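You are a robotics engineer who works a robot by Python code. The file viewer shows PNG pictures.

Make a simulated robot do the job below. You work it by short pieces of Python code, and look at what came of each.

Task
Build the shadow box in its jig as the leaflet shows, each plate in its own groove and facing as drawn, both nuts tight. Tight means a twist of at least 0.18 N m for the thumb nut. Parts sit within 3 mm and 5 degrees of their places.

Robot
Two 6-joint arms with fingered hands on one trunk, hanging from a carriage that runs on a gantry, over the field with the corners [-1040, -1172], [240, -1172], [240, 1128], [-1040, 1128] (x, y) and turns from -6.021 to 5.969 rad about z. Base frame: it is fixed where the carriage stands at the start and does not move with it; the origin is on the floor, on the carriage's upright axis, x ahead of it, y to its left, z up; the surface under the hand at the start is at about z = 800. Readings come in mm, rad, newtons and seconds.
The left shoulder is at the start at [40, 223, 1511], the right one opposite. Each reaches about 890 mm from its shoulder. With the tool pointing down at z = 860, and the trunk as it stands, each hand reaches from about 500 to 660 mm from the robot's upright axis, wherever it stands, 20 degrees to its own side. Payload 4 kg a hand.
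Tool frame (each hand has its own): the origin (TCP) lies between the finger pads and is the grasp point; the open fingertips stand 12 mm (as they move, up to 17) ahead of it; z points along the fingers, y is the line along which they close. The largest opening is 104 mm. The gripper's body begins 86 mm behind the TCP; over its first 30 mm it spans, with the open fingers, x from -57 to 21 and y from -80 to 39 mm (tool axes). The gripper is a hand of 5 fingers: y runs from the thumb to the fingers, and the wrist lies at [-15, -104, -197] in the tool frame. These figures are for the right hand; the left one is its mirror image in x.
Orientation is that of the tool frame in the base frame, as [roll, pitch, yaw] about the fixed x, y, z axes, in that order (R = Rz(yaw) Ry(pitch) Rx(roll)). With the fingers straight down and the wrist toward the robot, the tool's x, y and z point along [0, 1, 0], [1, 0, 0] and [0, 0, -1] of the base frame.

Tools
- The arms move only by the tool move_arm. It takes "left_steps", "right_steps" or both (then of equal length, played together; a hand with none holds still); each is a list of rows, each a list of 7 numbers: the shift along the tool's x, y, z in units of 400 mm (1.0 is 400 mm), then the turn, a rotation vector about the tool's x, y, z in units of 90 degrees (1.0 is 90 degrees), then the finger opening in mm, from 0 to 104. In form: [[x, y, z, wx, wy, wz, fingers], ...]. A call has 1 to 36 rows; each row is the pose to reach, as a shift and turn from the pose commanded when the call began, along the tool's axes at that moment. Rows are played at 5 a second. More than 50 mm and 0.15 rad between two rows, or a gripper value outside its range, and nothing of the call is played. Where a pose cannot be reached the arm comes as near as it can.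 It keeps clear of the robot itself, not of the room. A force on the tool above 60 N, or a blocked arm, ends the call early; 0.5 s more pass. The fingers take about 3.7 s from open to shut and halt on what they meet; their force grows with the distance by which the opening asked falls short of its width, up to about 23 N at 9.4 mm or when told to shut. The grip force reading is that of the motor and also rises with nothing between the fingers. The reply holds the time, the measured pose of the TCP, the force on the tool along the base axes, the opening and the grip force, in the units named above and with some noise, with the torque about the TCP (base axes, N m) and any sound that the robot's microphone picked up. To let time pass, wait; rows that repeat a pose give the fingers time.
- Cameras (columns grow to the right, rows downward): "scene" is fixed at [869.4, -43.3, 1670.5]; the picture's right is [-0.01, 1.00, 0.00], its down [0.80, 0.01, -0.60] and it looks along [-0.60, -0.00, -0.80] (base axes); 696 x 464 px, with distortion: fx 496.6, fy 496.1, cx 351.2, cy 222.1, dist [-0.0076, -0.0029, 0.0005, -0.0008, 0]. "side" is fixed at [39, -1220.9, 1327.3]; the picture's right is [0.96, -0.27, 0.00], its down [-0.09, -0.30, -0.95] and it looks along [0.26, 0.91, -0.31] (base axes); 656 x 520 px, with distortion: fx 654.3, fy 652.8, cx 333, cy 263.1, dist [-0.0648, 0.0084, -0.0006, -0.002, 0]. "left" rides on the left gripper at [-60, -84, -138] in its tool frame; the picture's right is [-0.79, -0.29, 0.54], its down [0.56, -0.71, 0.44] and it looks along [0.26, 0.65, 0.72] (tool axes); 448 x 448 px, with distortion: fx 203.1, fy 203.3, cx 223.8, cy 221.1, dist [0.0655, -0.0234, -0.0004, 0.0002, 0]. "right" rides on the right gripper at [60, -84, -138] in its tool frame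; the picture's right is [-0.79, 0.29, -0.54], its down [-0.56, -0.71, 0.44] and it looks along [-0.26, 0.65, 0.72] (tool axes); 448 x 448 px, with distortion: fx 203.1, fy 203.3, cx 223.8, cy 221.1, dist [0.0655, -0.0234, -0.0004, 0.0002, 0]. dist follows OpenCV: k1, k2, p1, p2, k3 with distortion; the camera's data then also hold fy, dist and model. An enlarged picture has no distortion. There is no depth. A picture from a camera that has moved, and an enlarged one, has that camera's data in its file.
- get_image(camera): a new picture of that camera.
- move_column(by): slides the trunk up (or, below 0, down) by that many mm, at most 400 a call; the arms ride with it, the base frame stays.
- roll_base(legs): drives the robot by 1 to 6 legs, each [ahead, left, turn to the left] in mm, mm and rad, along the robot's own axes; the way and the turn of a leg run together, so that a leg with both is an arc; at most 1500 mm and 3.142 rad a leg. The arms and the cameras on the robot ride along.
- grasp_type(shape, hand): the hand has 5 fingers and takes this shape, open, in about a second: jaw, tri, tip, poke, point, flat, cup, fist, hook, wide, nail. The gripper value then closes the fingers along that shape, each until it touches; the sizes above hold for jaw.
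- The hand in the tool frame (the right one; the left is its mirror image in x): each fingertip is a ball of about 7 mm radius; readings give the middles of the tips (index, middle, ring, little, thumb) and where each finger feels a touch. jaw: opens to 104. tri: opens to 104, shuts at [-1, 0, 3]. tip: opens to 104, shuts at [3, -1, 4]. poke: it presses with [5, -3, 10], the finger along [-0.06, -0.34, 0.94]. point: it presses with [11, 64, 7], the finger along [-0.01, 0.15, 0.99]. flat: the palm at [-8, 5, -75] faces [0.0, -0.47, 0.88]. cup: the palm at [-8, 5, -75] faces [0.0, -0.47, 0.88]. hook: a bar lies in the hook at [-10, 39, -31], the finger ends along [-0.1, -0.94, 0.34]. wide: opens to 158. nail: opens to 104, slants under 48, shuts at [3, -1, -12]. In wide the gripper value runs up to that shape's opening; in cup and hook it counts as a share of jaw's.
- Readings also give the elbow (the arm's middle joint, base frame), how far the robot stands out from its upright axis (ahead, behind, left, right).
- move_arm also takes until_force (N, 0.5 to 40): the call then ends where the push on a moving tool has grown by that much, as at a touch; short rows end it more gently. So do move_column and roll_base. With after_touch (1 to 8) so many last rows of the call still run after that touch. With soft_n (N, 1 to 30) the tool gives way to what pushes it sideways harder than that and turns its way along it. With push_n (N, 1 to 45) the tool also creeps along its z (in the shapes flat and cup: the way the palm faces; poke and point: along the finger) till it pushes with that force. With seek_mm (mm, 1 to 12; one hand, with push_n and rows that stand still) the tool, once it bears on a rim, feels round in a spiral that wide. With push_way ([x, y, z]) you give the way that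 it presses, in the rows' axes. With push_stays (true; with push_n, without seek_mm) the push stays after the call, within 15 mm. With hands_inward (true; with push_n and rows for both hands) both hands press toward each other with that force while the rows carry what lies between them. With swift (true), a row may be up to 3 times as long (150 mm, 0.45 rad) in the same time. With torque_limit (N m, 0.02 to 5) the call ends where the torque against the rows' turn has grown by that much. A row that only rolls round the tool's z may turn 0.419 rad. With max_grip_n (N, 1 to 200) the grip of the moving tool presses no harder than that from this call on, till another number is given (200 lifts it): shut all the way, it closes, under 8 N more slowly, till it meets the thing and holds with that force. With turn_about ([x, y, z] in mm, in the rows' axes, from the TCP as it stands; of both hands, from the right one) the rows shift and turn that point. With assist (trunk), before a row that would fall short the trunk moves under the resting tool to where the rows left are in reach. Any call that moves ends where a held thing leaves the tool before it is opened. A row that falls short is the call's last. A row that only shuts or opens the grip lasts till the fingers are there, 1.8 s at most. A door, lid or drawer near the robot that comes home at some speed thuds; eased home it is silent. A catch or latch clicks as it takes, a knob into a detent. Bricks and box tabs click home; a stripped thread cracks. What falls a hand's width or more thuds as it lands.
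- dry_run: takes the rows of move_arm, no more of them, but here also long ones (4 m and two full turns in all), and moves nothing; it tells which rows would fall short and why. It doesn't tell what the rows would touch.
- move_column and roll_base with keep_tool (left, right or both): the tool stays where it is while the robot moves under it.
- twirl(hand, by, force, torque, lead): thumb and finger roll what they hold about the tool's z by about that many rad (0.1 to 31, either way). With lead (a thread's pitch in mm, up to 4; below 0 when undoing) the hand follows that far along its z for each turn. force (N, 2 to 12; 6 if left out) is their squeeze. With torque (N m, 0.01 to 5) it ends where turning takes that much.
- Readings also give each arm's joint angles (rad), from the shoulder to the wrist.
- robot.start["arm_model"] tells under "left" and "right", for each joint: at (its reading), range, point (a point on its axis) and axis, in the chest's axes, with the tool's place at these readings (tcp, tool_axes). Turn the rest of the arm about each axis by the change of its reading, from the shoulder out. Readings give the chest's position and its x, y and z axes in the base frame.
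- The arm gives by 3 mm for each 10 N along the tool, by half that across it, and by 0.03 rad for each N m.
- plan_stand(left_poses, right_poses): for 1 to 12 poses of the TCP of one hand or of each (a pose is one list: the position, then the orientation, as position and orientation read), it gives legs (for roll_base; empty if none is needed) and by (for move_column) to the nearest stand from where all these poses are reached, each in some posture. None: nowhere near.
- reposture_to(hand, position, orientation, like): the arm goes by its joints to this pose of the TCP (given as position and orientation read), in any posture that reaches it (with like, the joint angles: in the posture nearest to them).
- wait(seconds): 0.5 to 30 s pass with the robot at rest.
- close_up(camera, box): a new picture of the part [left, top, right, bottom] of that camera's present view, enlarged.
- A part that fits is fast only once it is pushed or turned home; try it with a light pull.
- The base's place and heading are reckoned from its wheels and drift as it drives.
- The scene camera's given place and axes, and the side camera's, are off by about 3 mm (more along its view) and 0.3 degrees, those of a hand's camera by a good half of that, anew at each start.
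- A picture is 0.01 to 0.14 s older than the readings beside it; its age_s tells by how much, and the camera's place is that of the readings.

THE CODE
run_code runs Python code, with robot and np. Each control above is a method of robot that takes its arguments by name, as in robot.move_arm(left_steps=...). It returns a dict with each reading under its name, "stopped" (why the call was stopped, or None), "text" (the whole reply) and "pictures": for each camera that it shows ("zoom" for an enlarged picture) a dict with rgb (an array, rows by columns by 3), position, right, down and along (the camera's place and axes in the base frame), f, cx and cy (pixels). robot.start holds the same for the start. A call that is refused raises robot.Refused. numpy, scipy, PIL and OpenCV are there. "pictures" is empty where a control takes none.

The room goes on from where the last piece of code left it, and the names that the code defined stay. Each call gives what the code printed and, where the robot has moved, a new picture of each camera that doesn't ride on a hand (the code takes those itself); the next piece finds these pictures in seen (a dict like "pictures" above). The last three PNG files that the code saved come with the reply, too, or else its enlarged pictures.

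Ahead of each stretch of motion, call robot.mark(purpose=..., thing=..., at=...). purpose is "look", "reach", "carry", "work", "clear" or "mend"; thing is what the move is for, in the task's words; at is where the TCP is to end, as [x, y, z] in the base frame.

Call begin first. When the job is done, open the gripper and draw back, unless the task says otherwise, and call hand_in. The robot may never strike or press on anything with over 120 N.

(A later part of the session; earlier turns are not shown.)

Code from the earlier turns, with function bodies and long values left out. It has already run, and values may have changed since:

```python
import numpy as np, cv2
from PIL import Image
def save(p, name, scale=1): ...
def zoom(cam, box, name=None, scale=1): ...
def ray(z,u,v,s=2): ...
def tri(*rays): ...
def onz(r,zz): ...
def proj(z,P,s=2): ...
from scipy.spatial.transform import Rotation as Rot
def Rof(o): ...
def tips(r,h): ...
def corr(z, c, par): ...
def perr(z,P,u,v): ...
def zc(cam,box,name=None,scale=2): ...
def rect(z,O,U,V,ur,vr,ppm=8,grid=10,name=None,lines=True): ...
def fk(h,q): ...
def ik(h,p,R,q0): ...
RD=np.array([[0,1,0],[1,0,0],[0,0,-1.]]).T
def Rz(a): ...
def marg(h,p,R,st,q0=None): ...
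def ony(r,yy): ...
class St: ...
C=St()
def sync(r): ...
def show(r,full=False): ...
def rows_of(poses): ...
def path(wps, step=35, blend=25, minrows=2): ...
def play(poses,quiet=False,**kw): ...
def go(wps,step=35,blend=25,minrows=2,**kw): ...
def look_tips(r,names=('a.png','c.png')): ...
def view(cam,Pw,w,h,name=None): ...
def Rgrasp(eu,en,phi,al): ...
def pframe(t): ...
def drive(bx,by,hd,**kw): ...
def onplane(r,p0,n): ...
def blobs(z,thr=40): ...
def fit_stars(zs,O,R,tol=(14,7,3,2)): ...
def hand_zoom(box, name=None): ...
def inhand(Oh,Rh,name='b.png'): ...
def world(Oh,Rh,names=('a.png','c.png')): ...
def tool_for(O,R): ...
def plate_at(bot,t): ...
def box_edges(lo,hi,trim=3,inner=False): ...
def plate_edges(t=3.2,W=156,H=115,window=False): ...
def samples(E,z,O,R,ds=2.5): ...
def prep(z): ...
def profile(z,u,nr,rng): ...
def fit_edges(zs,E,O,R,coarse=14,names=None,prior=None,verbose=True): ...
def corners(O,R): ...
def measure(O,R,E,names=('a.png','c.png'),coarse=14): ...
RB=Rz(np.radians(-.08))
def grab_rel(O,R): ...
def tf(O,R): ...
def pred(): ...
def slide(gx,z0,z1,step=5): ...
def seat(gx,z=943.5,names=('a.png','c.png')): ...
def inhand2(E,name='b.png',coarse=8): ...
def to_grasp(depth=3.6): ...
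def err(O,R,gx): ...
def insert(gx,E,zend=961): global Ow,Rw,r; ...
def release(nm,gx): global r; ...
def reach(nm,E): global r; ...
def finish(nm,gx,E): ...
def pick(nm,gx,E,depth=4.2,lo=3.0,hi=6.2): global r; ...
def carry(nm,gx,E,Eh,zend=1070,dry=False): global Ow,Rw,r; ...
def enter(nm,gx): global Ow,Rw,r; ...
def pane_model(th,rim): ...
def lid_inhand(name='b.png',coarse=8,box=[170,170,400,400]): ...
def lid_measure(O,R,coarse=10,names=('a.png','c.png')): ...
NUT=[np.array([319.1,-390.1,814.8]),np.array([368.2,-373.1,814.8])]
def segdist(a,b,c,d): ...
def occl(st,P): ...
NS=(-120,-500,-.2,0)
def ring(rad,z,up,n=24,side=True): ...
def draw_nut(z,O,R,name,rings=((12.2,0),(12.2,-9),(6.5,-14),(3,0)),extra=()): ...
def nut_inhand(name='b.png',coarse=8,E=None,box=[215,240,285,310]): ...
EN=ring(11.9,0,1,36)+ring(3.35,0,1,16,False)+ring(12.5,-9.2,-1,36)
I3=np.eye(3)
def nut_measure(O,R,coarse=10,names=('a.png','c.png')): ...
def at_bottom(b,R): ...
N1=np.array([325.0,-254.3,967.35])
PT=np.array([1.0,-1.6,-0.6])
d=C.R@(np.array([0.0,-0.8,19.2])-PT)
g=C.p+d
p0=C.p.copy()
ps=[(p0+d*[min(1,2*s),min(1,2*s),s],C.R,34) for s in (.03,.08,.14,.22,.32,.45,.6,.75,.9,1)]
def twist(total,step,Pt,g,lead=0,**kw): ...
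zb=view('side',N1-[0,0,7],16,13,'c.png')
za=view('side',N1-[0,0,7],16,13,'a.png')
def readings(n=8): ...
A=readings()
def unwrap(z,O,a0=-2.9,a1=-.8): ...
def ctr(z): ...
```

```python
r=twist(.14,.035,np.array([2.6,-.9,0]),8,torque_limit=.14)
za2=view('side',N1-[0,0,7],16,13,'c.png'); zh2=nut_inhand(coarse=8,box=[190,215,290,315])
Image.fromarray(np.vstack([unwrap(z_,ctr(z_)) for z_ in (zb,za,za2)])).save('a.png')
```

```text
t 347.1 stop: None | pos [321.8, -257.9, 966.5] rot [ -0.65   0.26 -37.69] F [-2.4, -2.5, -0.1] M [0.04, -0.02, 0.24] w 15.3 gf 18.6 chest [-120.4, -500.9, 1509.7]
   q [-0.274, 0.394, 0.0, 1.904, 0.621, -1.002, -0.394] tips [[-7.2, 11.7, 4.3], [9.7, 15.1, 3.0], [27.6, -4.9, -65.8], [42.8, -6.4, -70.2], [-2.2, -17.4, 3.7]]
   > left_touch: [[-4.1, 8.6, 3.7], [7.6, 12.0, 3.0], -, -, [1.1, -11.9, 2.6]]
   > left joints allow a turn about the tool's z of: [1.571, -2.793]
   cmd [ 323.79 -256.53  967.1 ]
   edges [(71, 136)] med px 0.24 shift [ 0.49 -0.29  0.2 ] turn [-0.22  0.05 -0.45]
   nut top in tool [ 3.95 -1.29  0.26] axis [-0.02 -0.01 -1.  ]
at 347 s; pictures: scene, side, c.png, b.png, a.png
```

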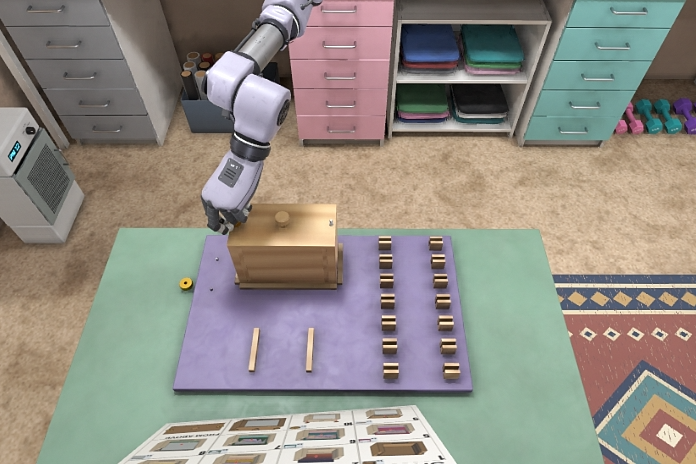

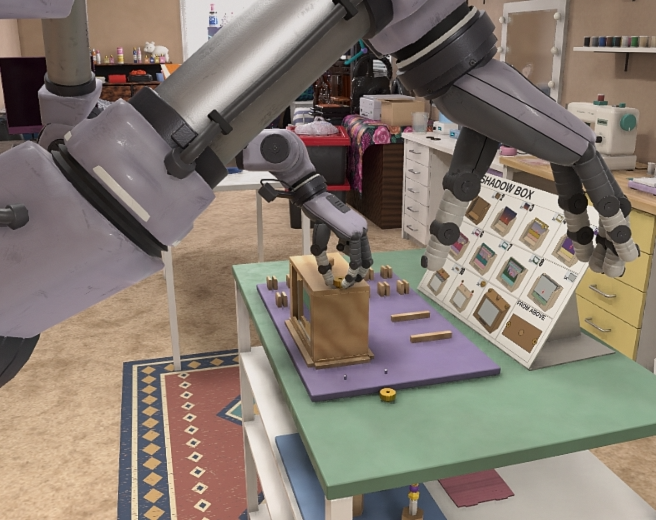

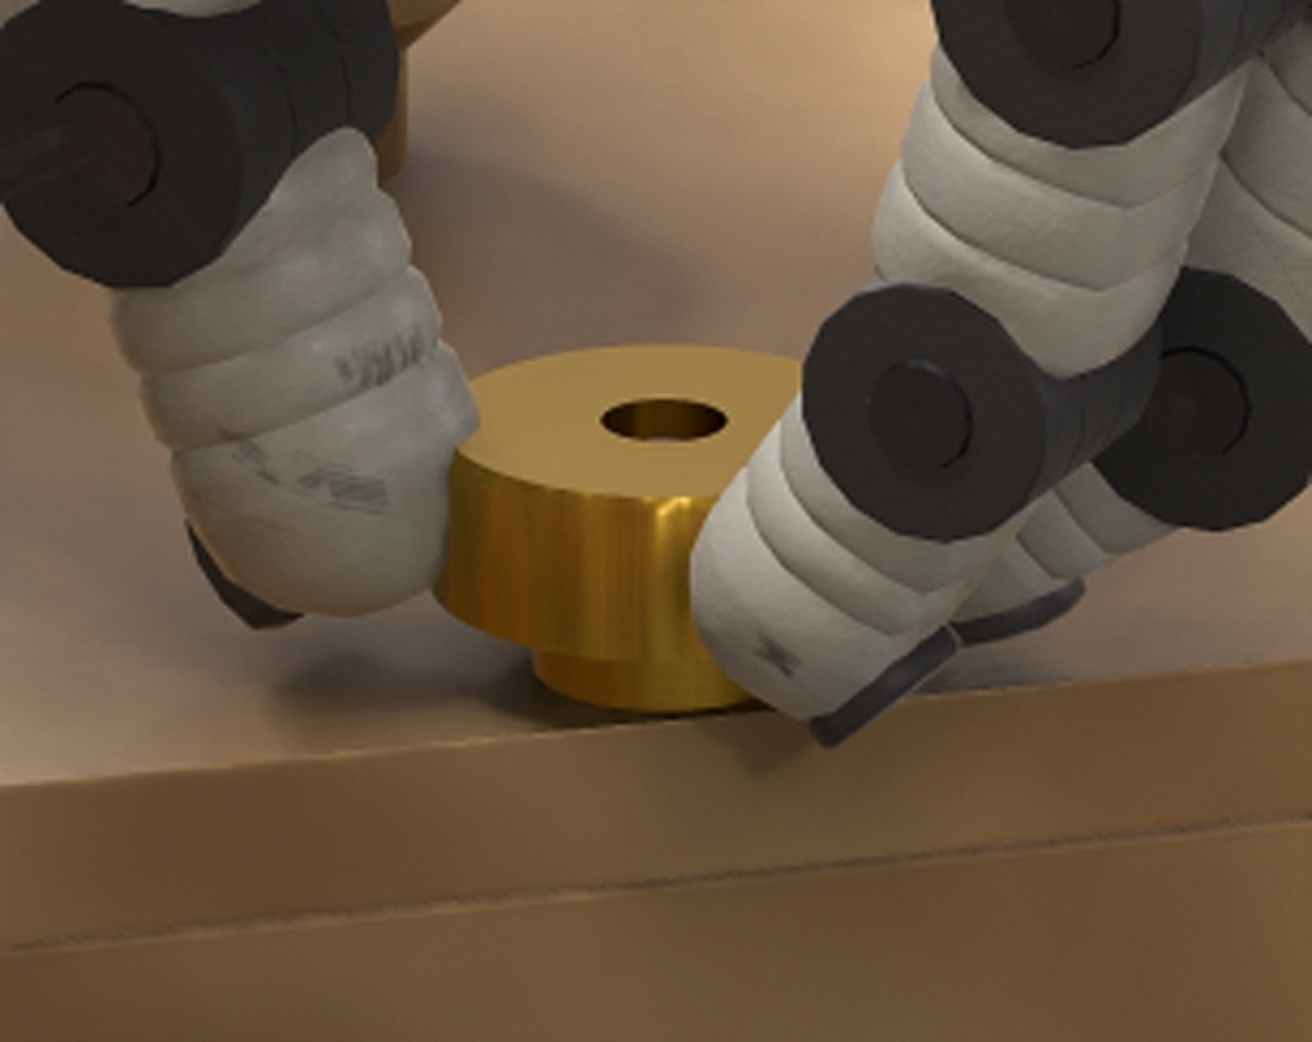

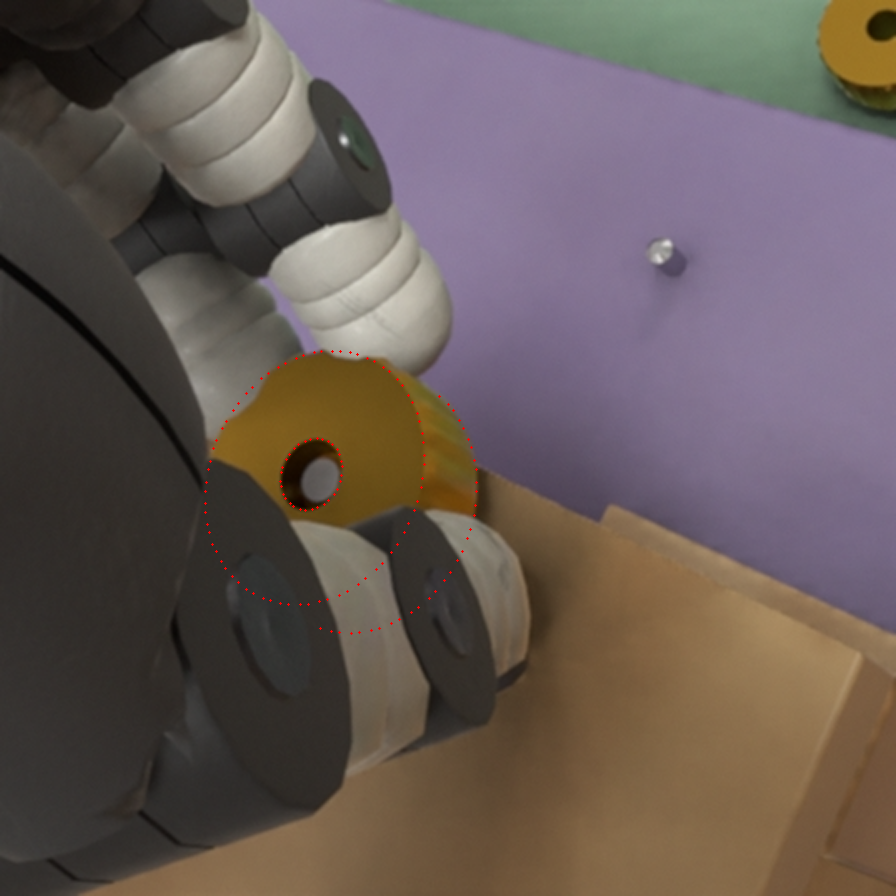

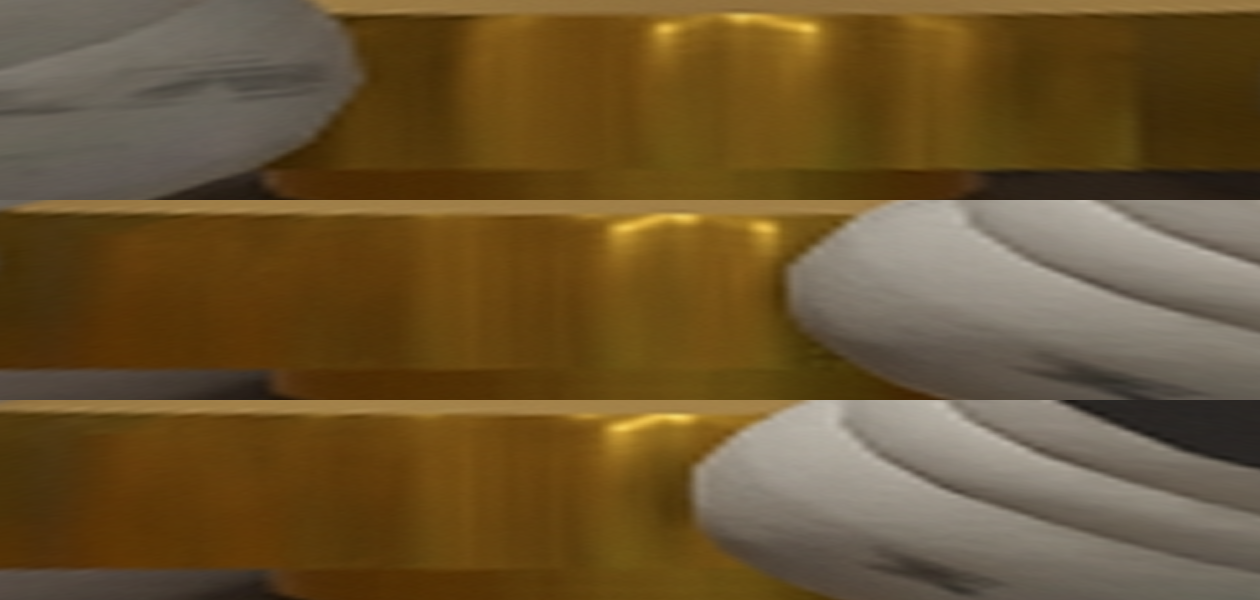

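```python
def twist(total,step,Pt,g,lead=0,shift=(0,0,0),pre=0,**kw):
    c=C.p+C.R@Pt; p0,R0=C.p.copy(),C.R.copy(); n=int(np.ceil(abs(total)/step-1e-6)); sh=R0@np.array(shift,float)
    ps=[(p0,R0,g)]*pre+[(c+Rz(-a)@(p0+sh*min(1,(i+1)/min(n,4))-c)-[0,0,lead*a/2/np.pi],Rz(-a)@R0,g) for i,a in enumerate(np.linspace(0,total,n+1)[1:])]
    return play(ps,**kw)
def brief(r): print('t',r['clock'],r['stopped'],'F_tool',(C.R.T@r['left_force']).round(1),'M',r['left_moment'],'w',r['left_width'],'gf',r['left_grip_force'],'tips',np.array(r['left_fingertips'])[[0,1,4]].tolist(),[l for l in r['text'].split('\n') if 'sound' in l or 'hear' in l])
U=[unwrap(za2,ctr(za2))]
r=twist(.105,.035,np.array([2.0,-1.1,0]),0,shift=(1.8,0,0),max_grip_n=200,torque_limit=.16,quiet=True); brief(r)
z_=view('side',N1-[0,0,7],16,13); U.append(unwrap(z_,ctr(z_))); zh2=nut_inhand(coarse=8,box=[190,215,290,315])
for i in range(2):
    if r['stopped'] or r['left_moment'][2]>.31 or r['left_width']<12: break
    r=twist(.07,.035,np.array([1.5,-1.1,0]),0,torque_limit=.12,quiet=True); brief(r)
    z_=view('side',N1-[0,0,7],16,13,'c.png'); U.append(unwrap(z_,ctr(z_))); zh2=nut_inhand(coarse=8,box=[190,215,290,315])
Image.fromarray(np.vstack(U)).save('a.png')
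```

```text
t 348.0 None F_tool [-3.7  0.2 -2.3] M [-0.01, 0.01, 0.29] w 15.3 gf 23.3 tips [[-7.9, 12.5, 4.4], [10.1, 16.2, 4.2], [-2.2, -16.5, 2.8]] []
   edges [(74, 136)] med px 0.28 shift [-0.06  0.53 -0.21] turn [ 0.82 -0.45  0.68]
   nut top in tool [ 3.89 -0.76  0.06] axis [-0.01  0.   -1.  ]
t 348.8 None F_tool [-6.6  0.4 -2.9] M [-0.02, -0.03, 0.06] w 15.2 gf 23.1 tips [[-5.0, 4.8, 0.9], [8.8, 18.5, 4.7], [2.8, -12.1, 1.2]] []
   edges [(27, 138)] med px 0.28 shift [ 1.91  0.02 -1.37] turn [-7.58 -0.59  1.79]
   nut top in tool [ 5.8  -0.73 -1.31] axis [-0.   -0.13 -0.99]
t 349.6 None F_tool [-5.2  0.4 -3.1] M [-0.01, -0.05, 0.07] w 14.8 gf 23.3 tips [[-5.0, 4.8, 0.9], [10.0, 19.5, 4.6], [2.8, -12.1, 1.2]] []
   edges [(23, 138)] med px 0.17 shift [-0.73  0.04 -0.44] turn [-0.6  -2.16 -4.31]
   nut top in tool [ 5.06 -0.7  -1.75] axis [ 0.03 -0.14 -0.99]
at 350 s; pictures: scene, side, c.png, b.png, a.png
```

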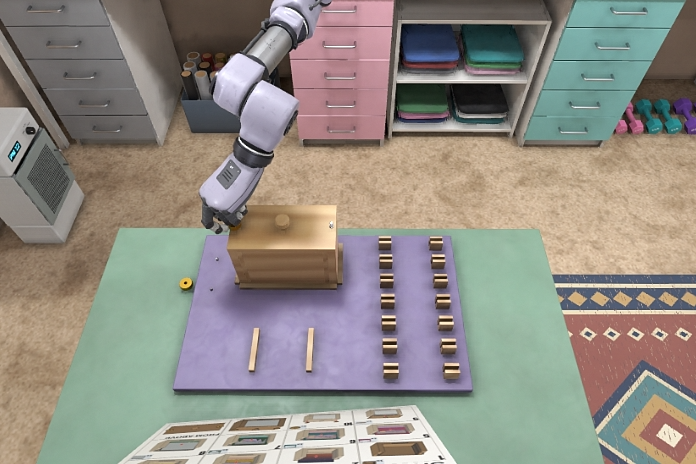

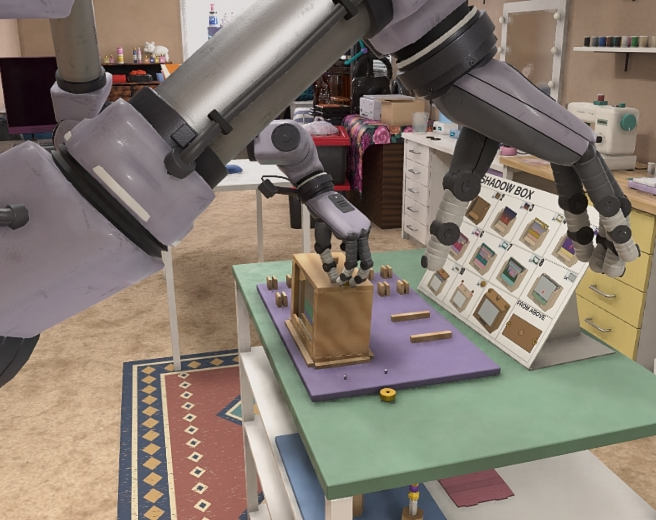

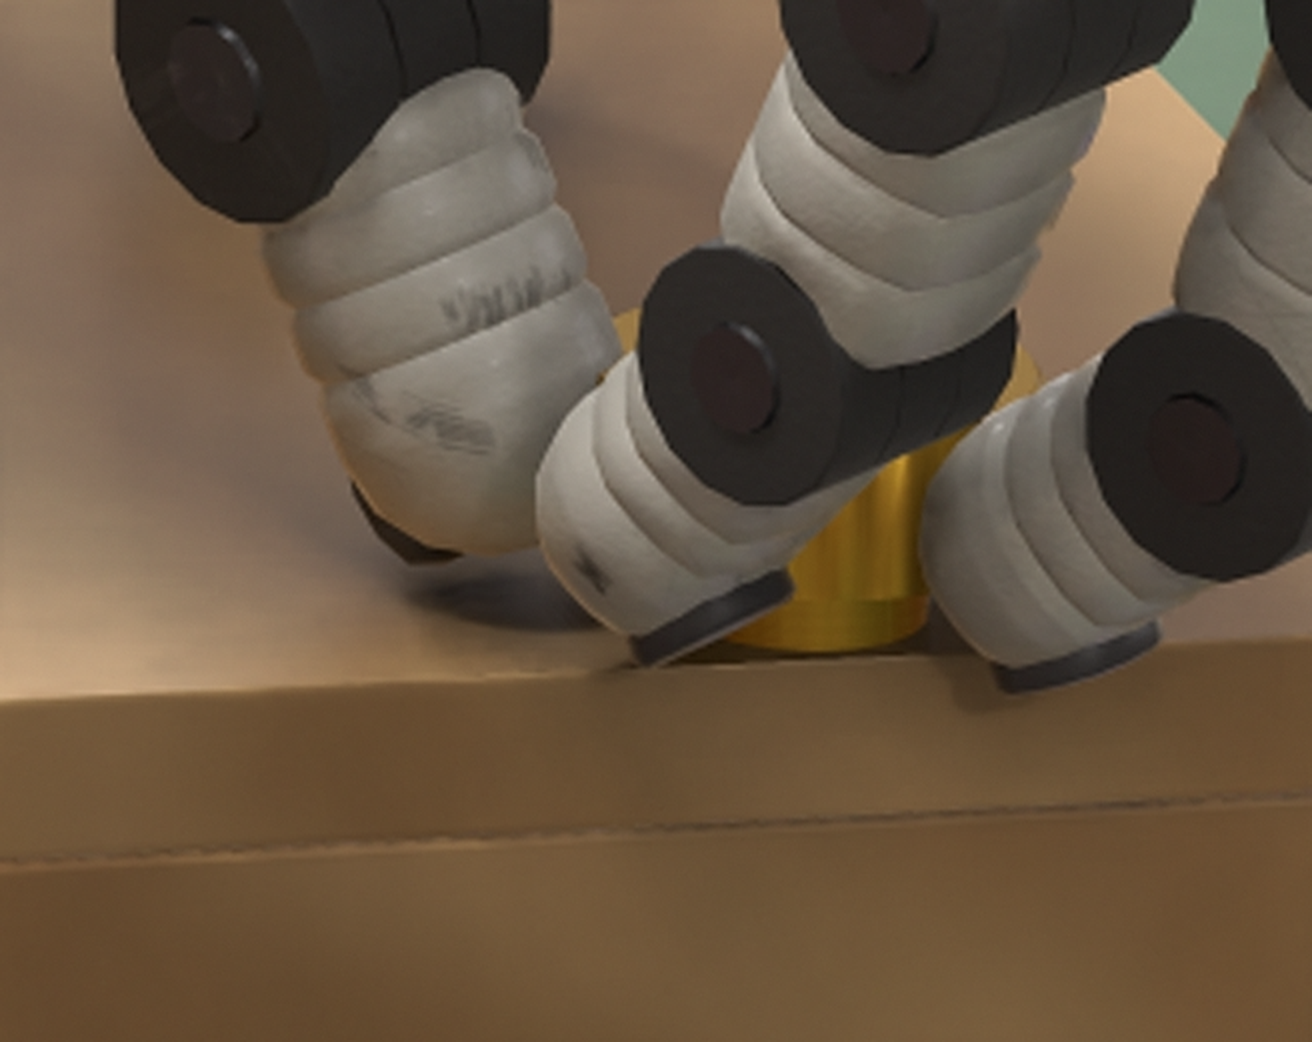

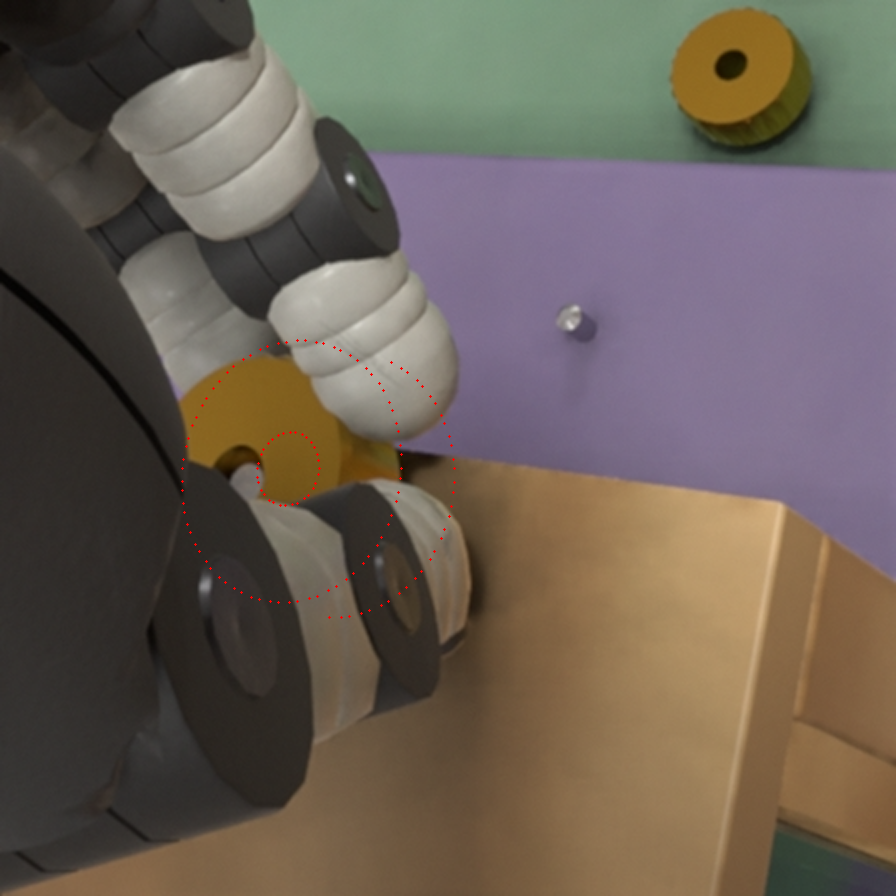

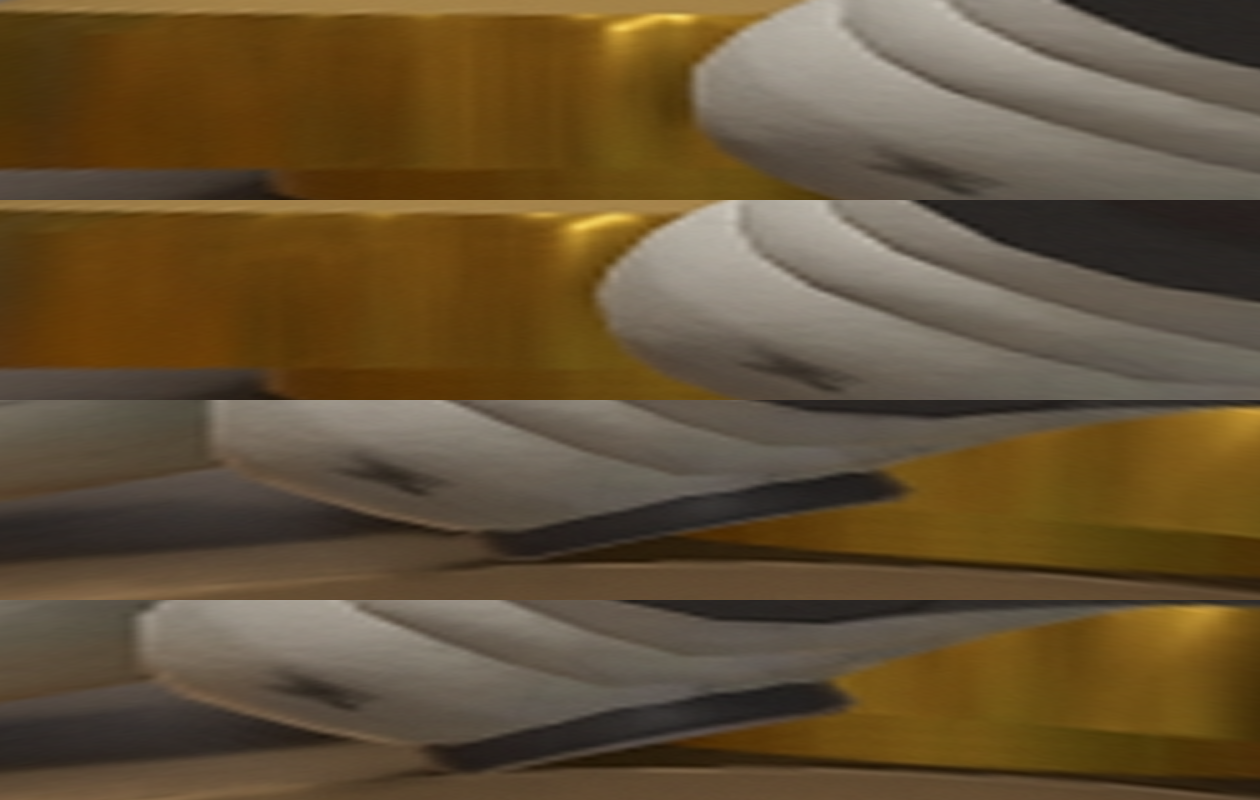

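```python
R_=Rot.from_rotvec([-.005,.04,-.005]).as_matrix()
Ol,Rl=lid_measure(np.array([331,-167.6,955.5]),R_,coarse=14)
```

```text
edges [(232, 330), (274, 330)] med px 0.25 shift [ 2.04  0.43 -0.04] turn [0.27 0.76 0.23]
   lid [ 333.04 -167.17  955.46] rot [-0.02  3.06 -0.05] holes (underside) [[332.67, -80.17, 947.14], [332.52, -254.17, 947.21]]
at 350 s; pictures: a.png, c.png
```

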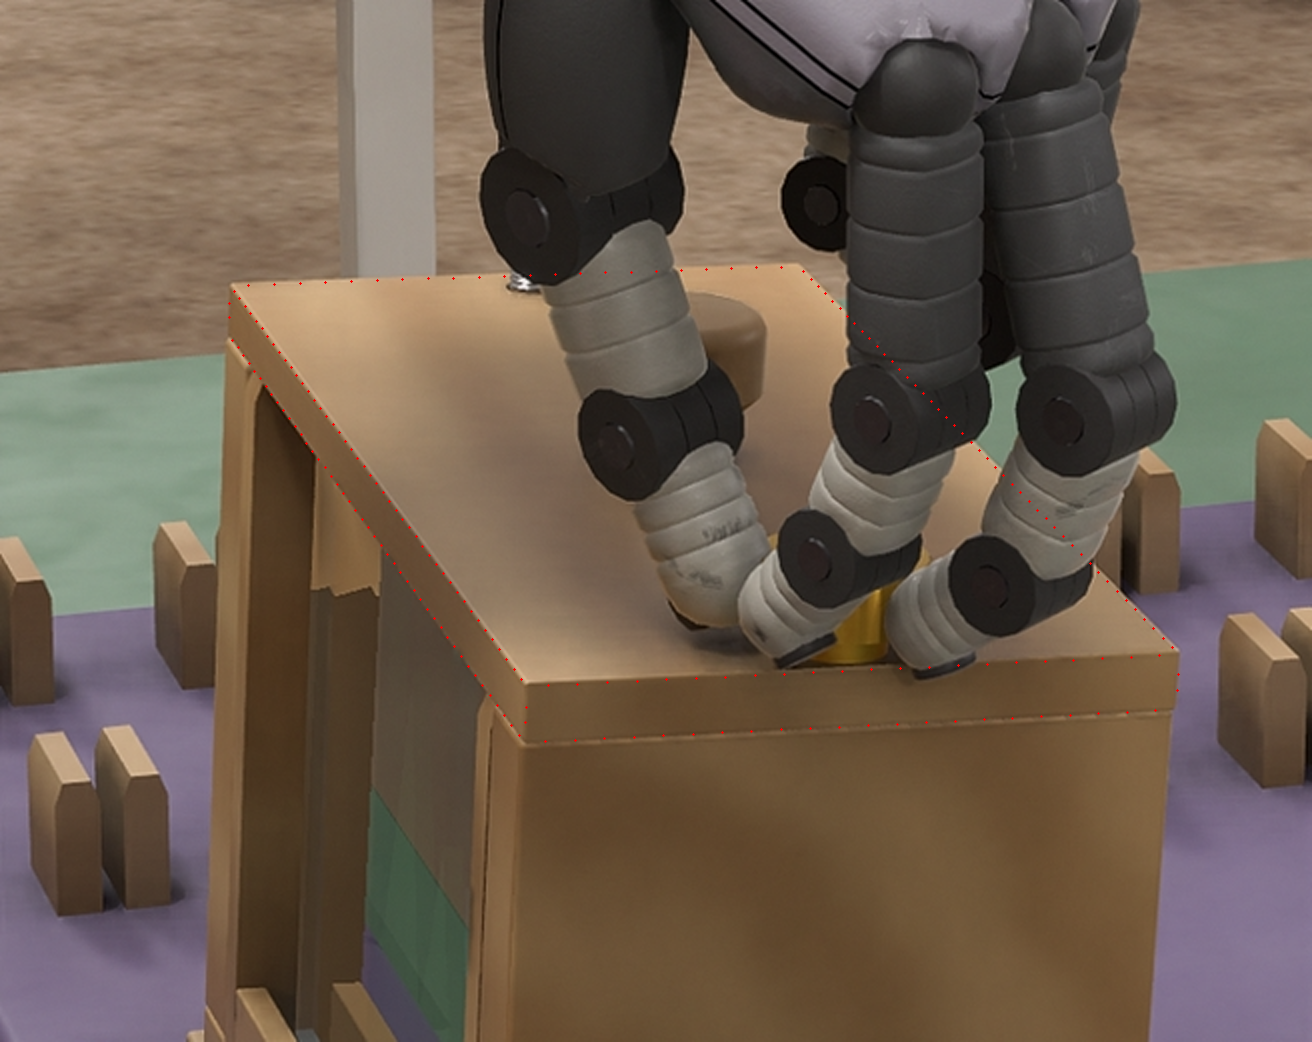

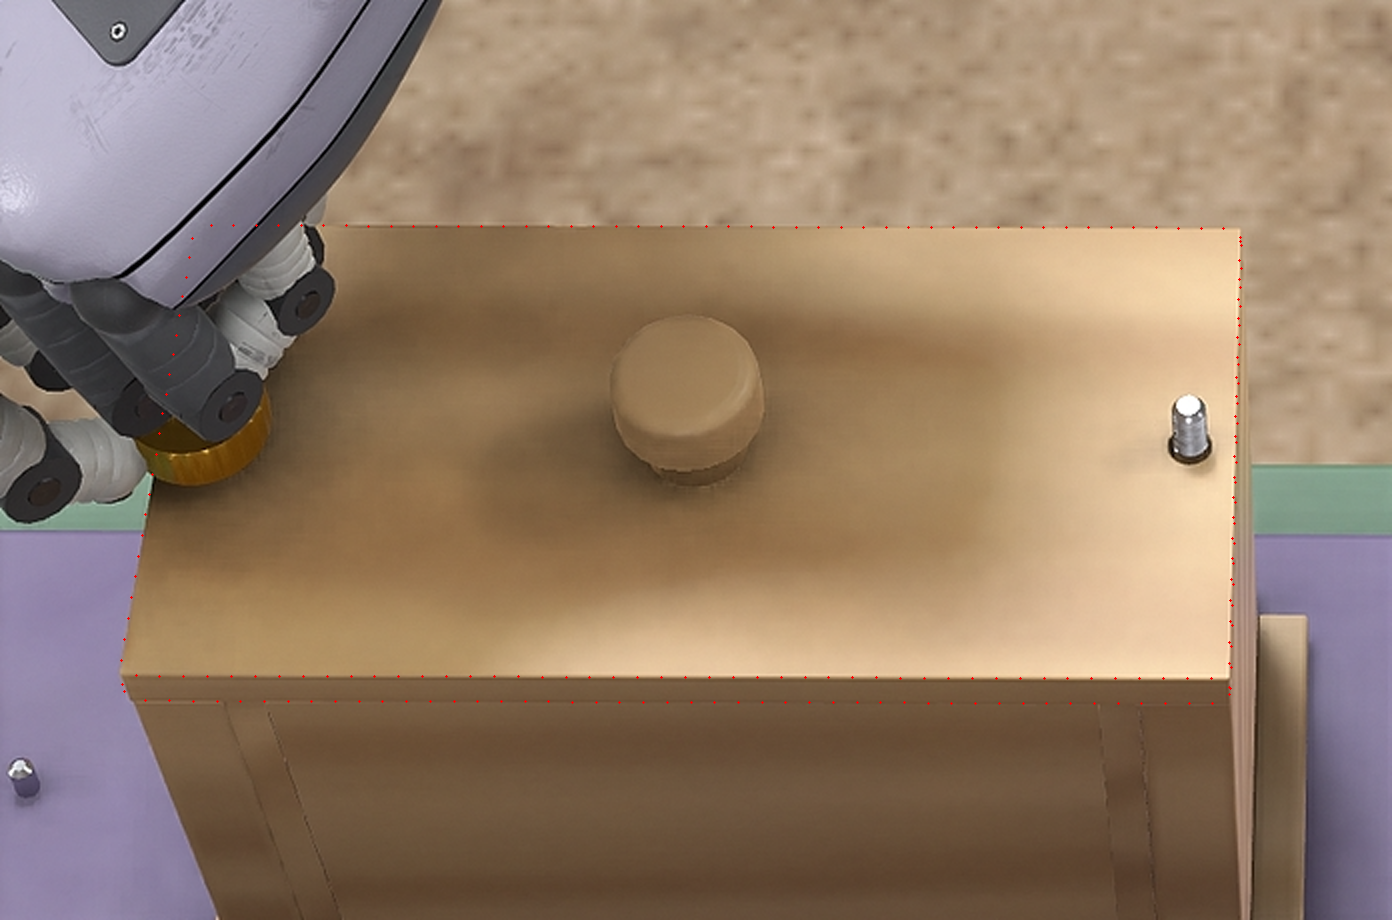

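```python
robot.mark(purpose='mend',thing='shadow box',at=[float(v) for v in C.p+[-2,0,-.5]])
p0=C.p.copy()
r=play([(p0+[-1.5,0,-.4],C.R,14),(p0+[-2,0,-.5],C.R,20),(p0+[-2,0,-.3],C.R,27),(p0+[-1.5,0,0],C.R,36)]); brief(r)
Ol,Rl=lid_measure(np.array([325.6,-167.6,953.4]),RB,coarse=10)
```

```text
t 351.3 stop: None | pos [322.6, -258.1, 967.6] rot [ -0.12   0.16 -51.84] F [-0.1, -1.2, -1.2] M [0.0, 0.03, 0.03] w 36.6 gf 0.1 chest [-120.6, -501.4, 1512.4]
   q [-0.232, 0.463, 0.0, 1.869, 0.831, -1.075, -0.663] tips [[-7.8, 25.5, 4.3], [10.4, 25.0, 4.4], [25.8, -6.9, -56.1], [41.5, -9.5, -61.4], [-0.3, -25.6, 3.1]]
   > left joints allow a turn about the tool's z of: [1.396, -3.142]
   cmd [ 323.05 -255.13  967.1 ]
t 351.3 None F_tool [-0.8  0.9  1.2] M [0.0, 0.03, 0.03] w 36.6 gf 0.1 tips [[-7.8, 25.5, 4.3], [10.4, 25.0, 4.4], [-0.3, -25.6, 3.1]] []
   edges [(200, 330), (297, 330)] med px 0.19 shift [-0.07  0.32 -0.16] turn [-0.08  0.18  0.1 ]
   lid [ 325.53 -167.28  953.24] rot [-0.08  0.18  0.02] holes (underside) [[325.48, -80.29, 944.82], [325.53, -254.29, 945.05]]
at 351 s; pictures: scene, side, a.png, c.png
```

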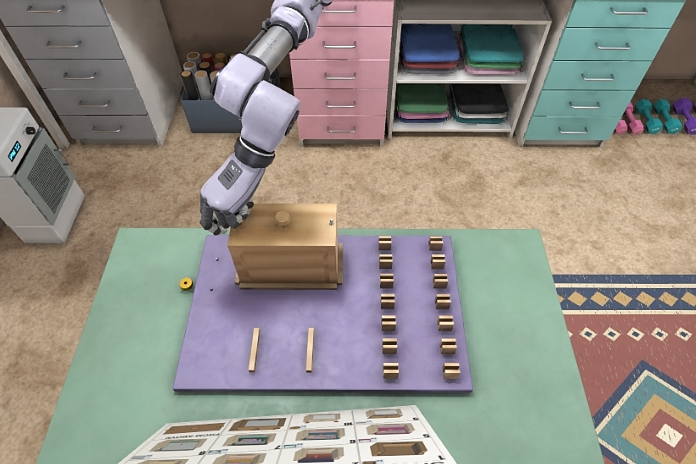

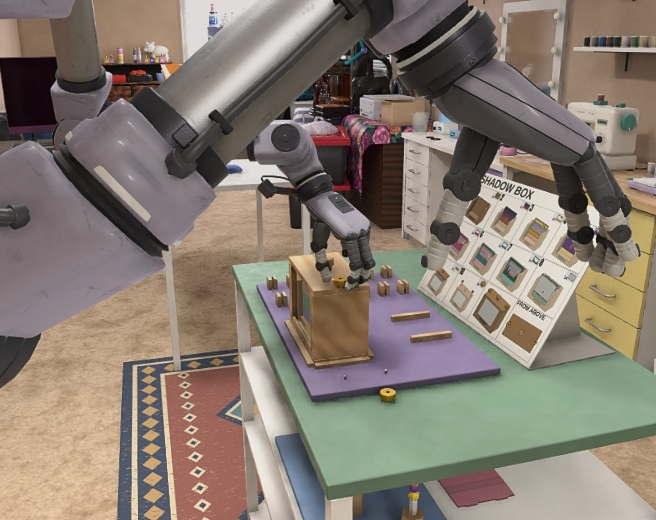

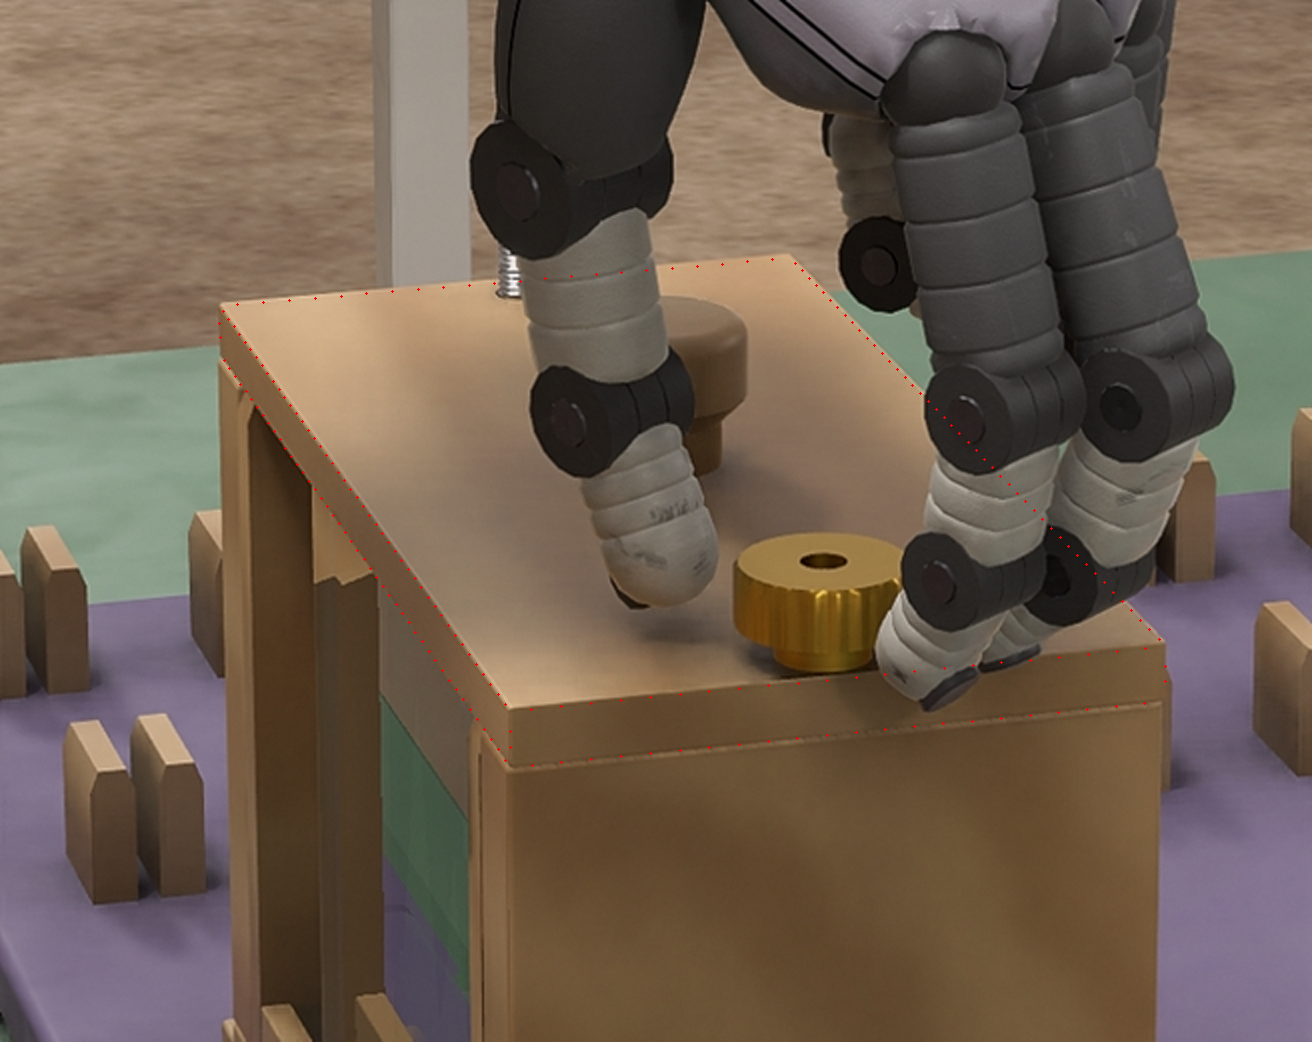

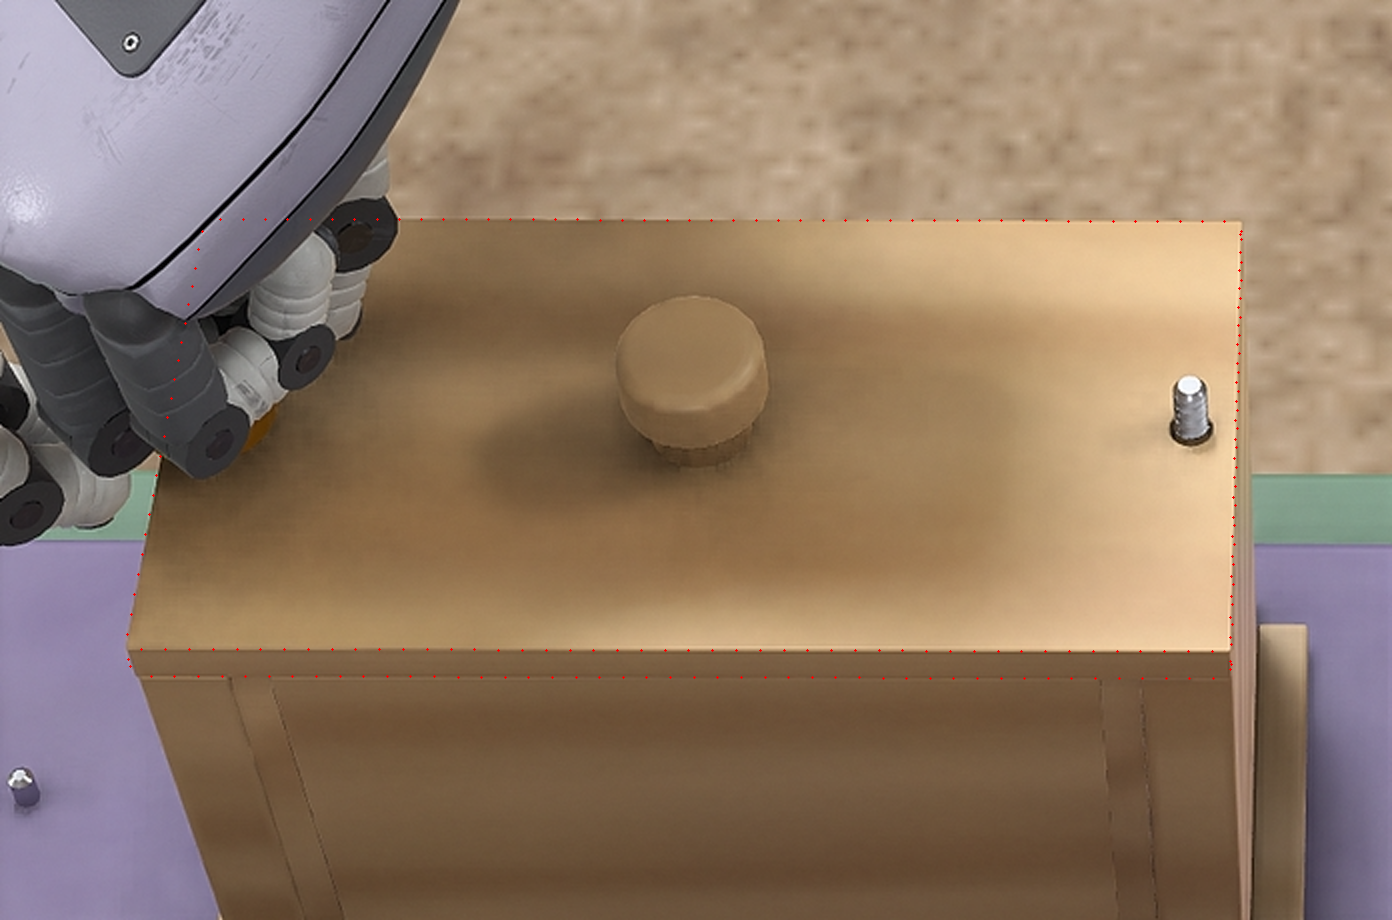

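```python
C.p=np.array(r['left_position'],float)+[.8,1.2,0]
RN2=Rz(-.2)@RD; PT=np.array([0.6,-1.2,-0.5])
g=NUT[1]-RN2@PT
robot.mark(purpose='reach',thing='thumb nut',at=[float(v) for v in g])
w=[(C.p+[0,-1,30],None,36),([352,-345,992],Rz(-.4)@RD,36),(g+[0,0,115],RN2,36),(g+[0,0,17],RN2,36)]
ps=path(w,28,14); q=np.array(r['left_joint angles']); mm=[]
for p,R,g_ in ps: m,q=marg('left',p,R,NS,q); mm.append(round(float(m),2))
print(mm); print(np.array([p for p,R,g_ in ps]).round(0).tolist()); assert min(mm)>.1
r=play(ps)
C.Oc=C.R.T@(NUT[1]-C.p); C.Rc=C.R.T.copy(); print(C.Oc); zh=nut_inhand(coarse=12,box=[180,210,300,330])
z_=view('side',N1-[0,0,7],16,13); Image.fromarray(np.vstack(U[:2]+[unwrap(z_,ctr(z_))])).save('c.png')
zs=look_tips(r,('a.png',None))
```

```text
[0.61, 0.56, 0.54, 0.55, 0.51, 0.39, 0.33, 0.28, 0.27, 0.28, 0.29, 0.3, 0.3]
[[323.0, -257.0, 977.0], [324.0, -261.0, 994.0], [331.0, -280.0, 996.0], [338.0, -302.0, 995.0], [345.0, -324.0, 993.0], [352.0, -344.0, 988.0], [359.0, -357.0, 967.0], [366.0, -368.0, 942.0], [369.0, -374.0, 917.0], [369.0, -374.0, 889.0], [369.0, -374.0, 862.0], [369.0, -374.0, 841.0], [369.0, -374.0, 831.0]]
t 354.5 stop: None | pos [365.7, -374.5, 830.7] rot [ -0.25   0.41 -11.56] F [-0.4, -0.2, 0.2] M [-0.02, 0.02, -0.01] w 36.8 gf 0.1 chest [-120.6, -501.4, 1512.4]
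   q [-0.002, -0.096, 0.0, 1.197, -0.134, -0.557, 0.058] tips [[-7.8, 25.5, 4.3], [10.4, 25.0, 4.4], [25.8, -6.9, -56.1], [41.5, -9.5, -61.4], [0.1, -25.6, 3.2]]
   > left joints allow a turn about the tool's z of: [1.745, -0.698]
   cmd [ 369.26 -373.93  831.3 ]
[ 0.6 -1.2 16.5]
   edges [(123, 138)] med px 0.25 shift [-0.46  0.27 -0.66] turn [-0.39  0.89 -0.01]
   nut top in tool [ 0.14 -0.93 15.84] axis [-0.02 -0.01 -1.  ]
at 354 s; pictures: scene, side, b.png, c.png, a.png
```

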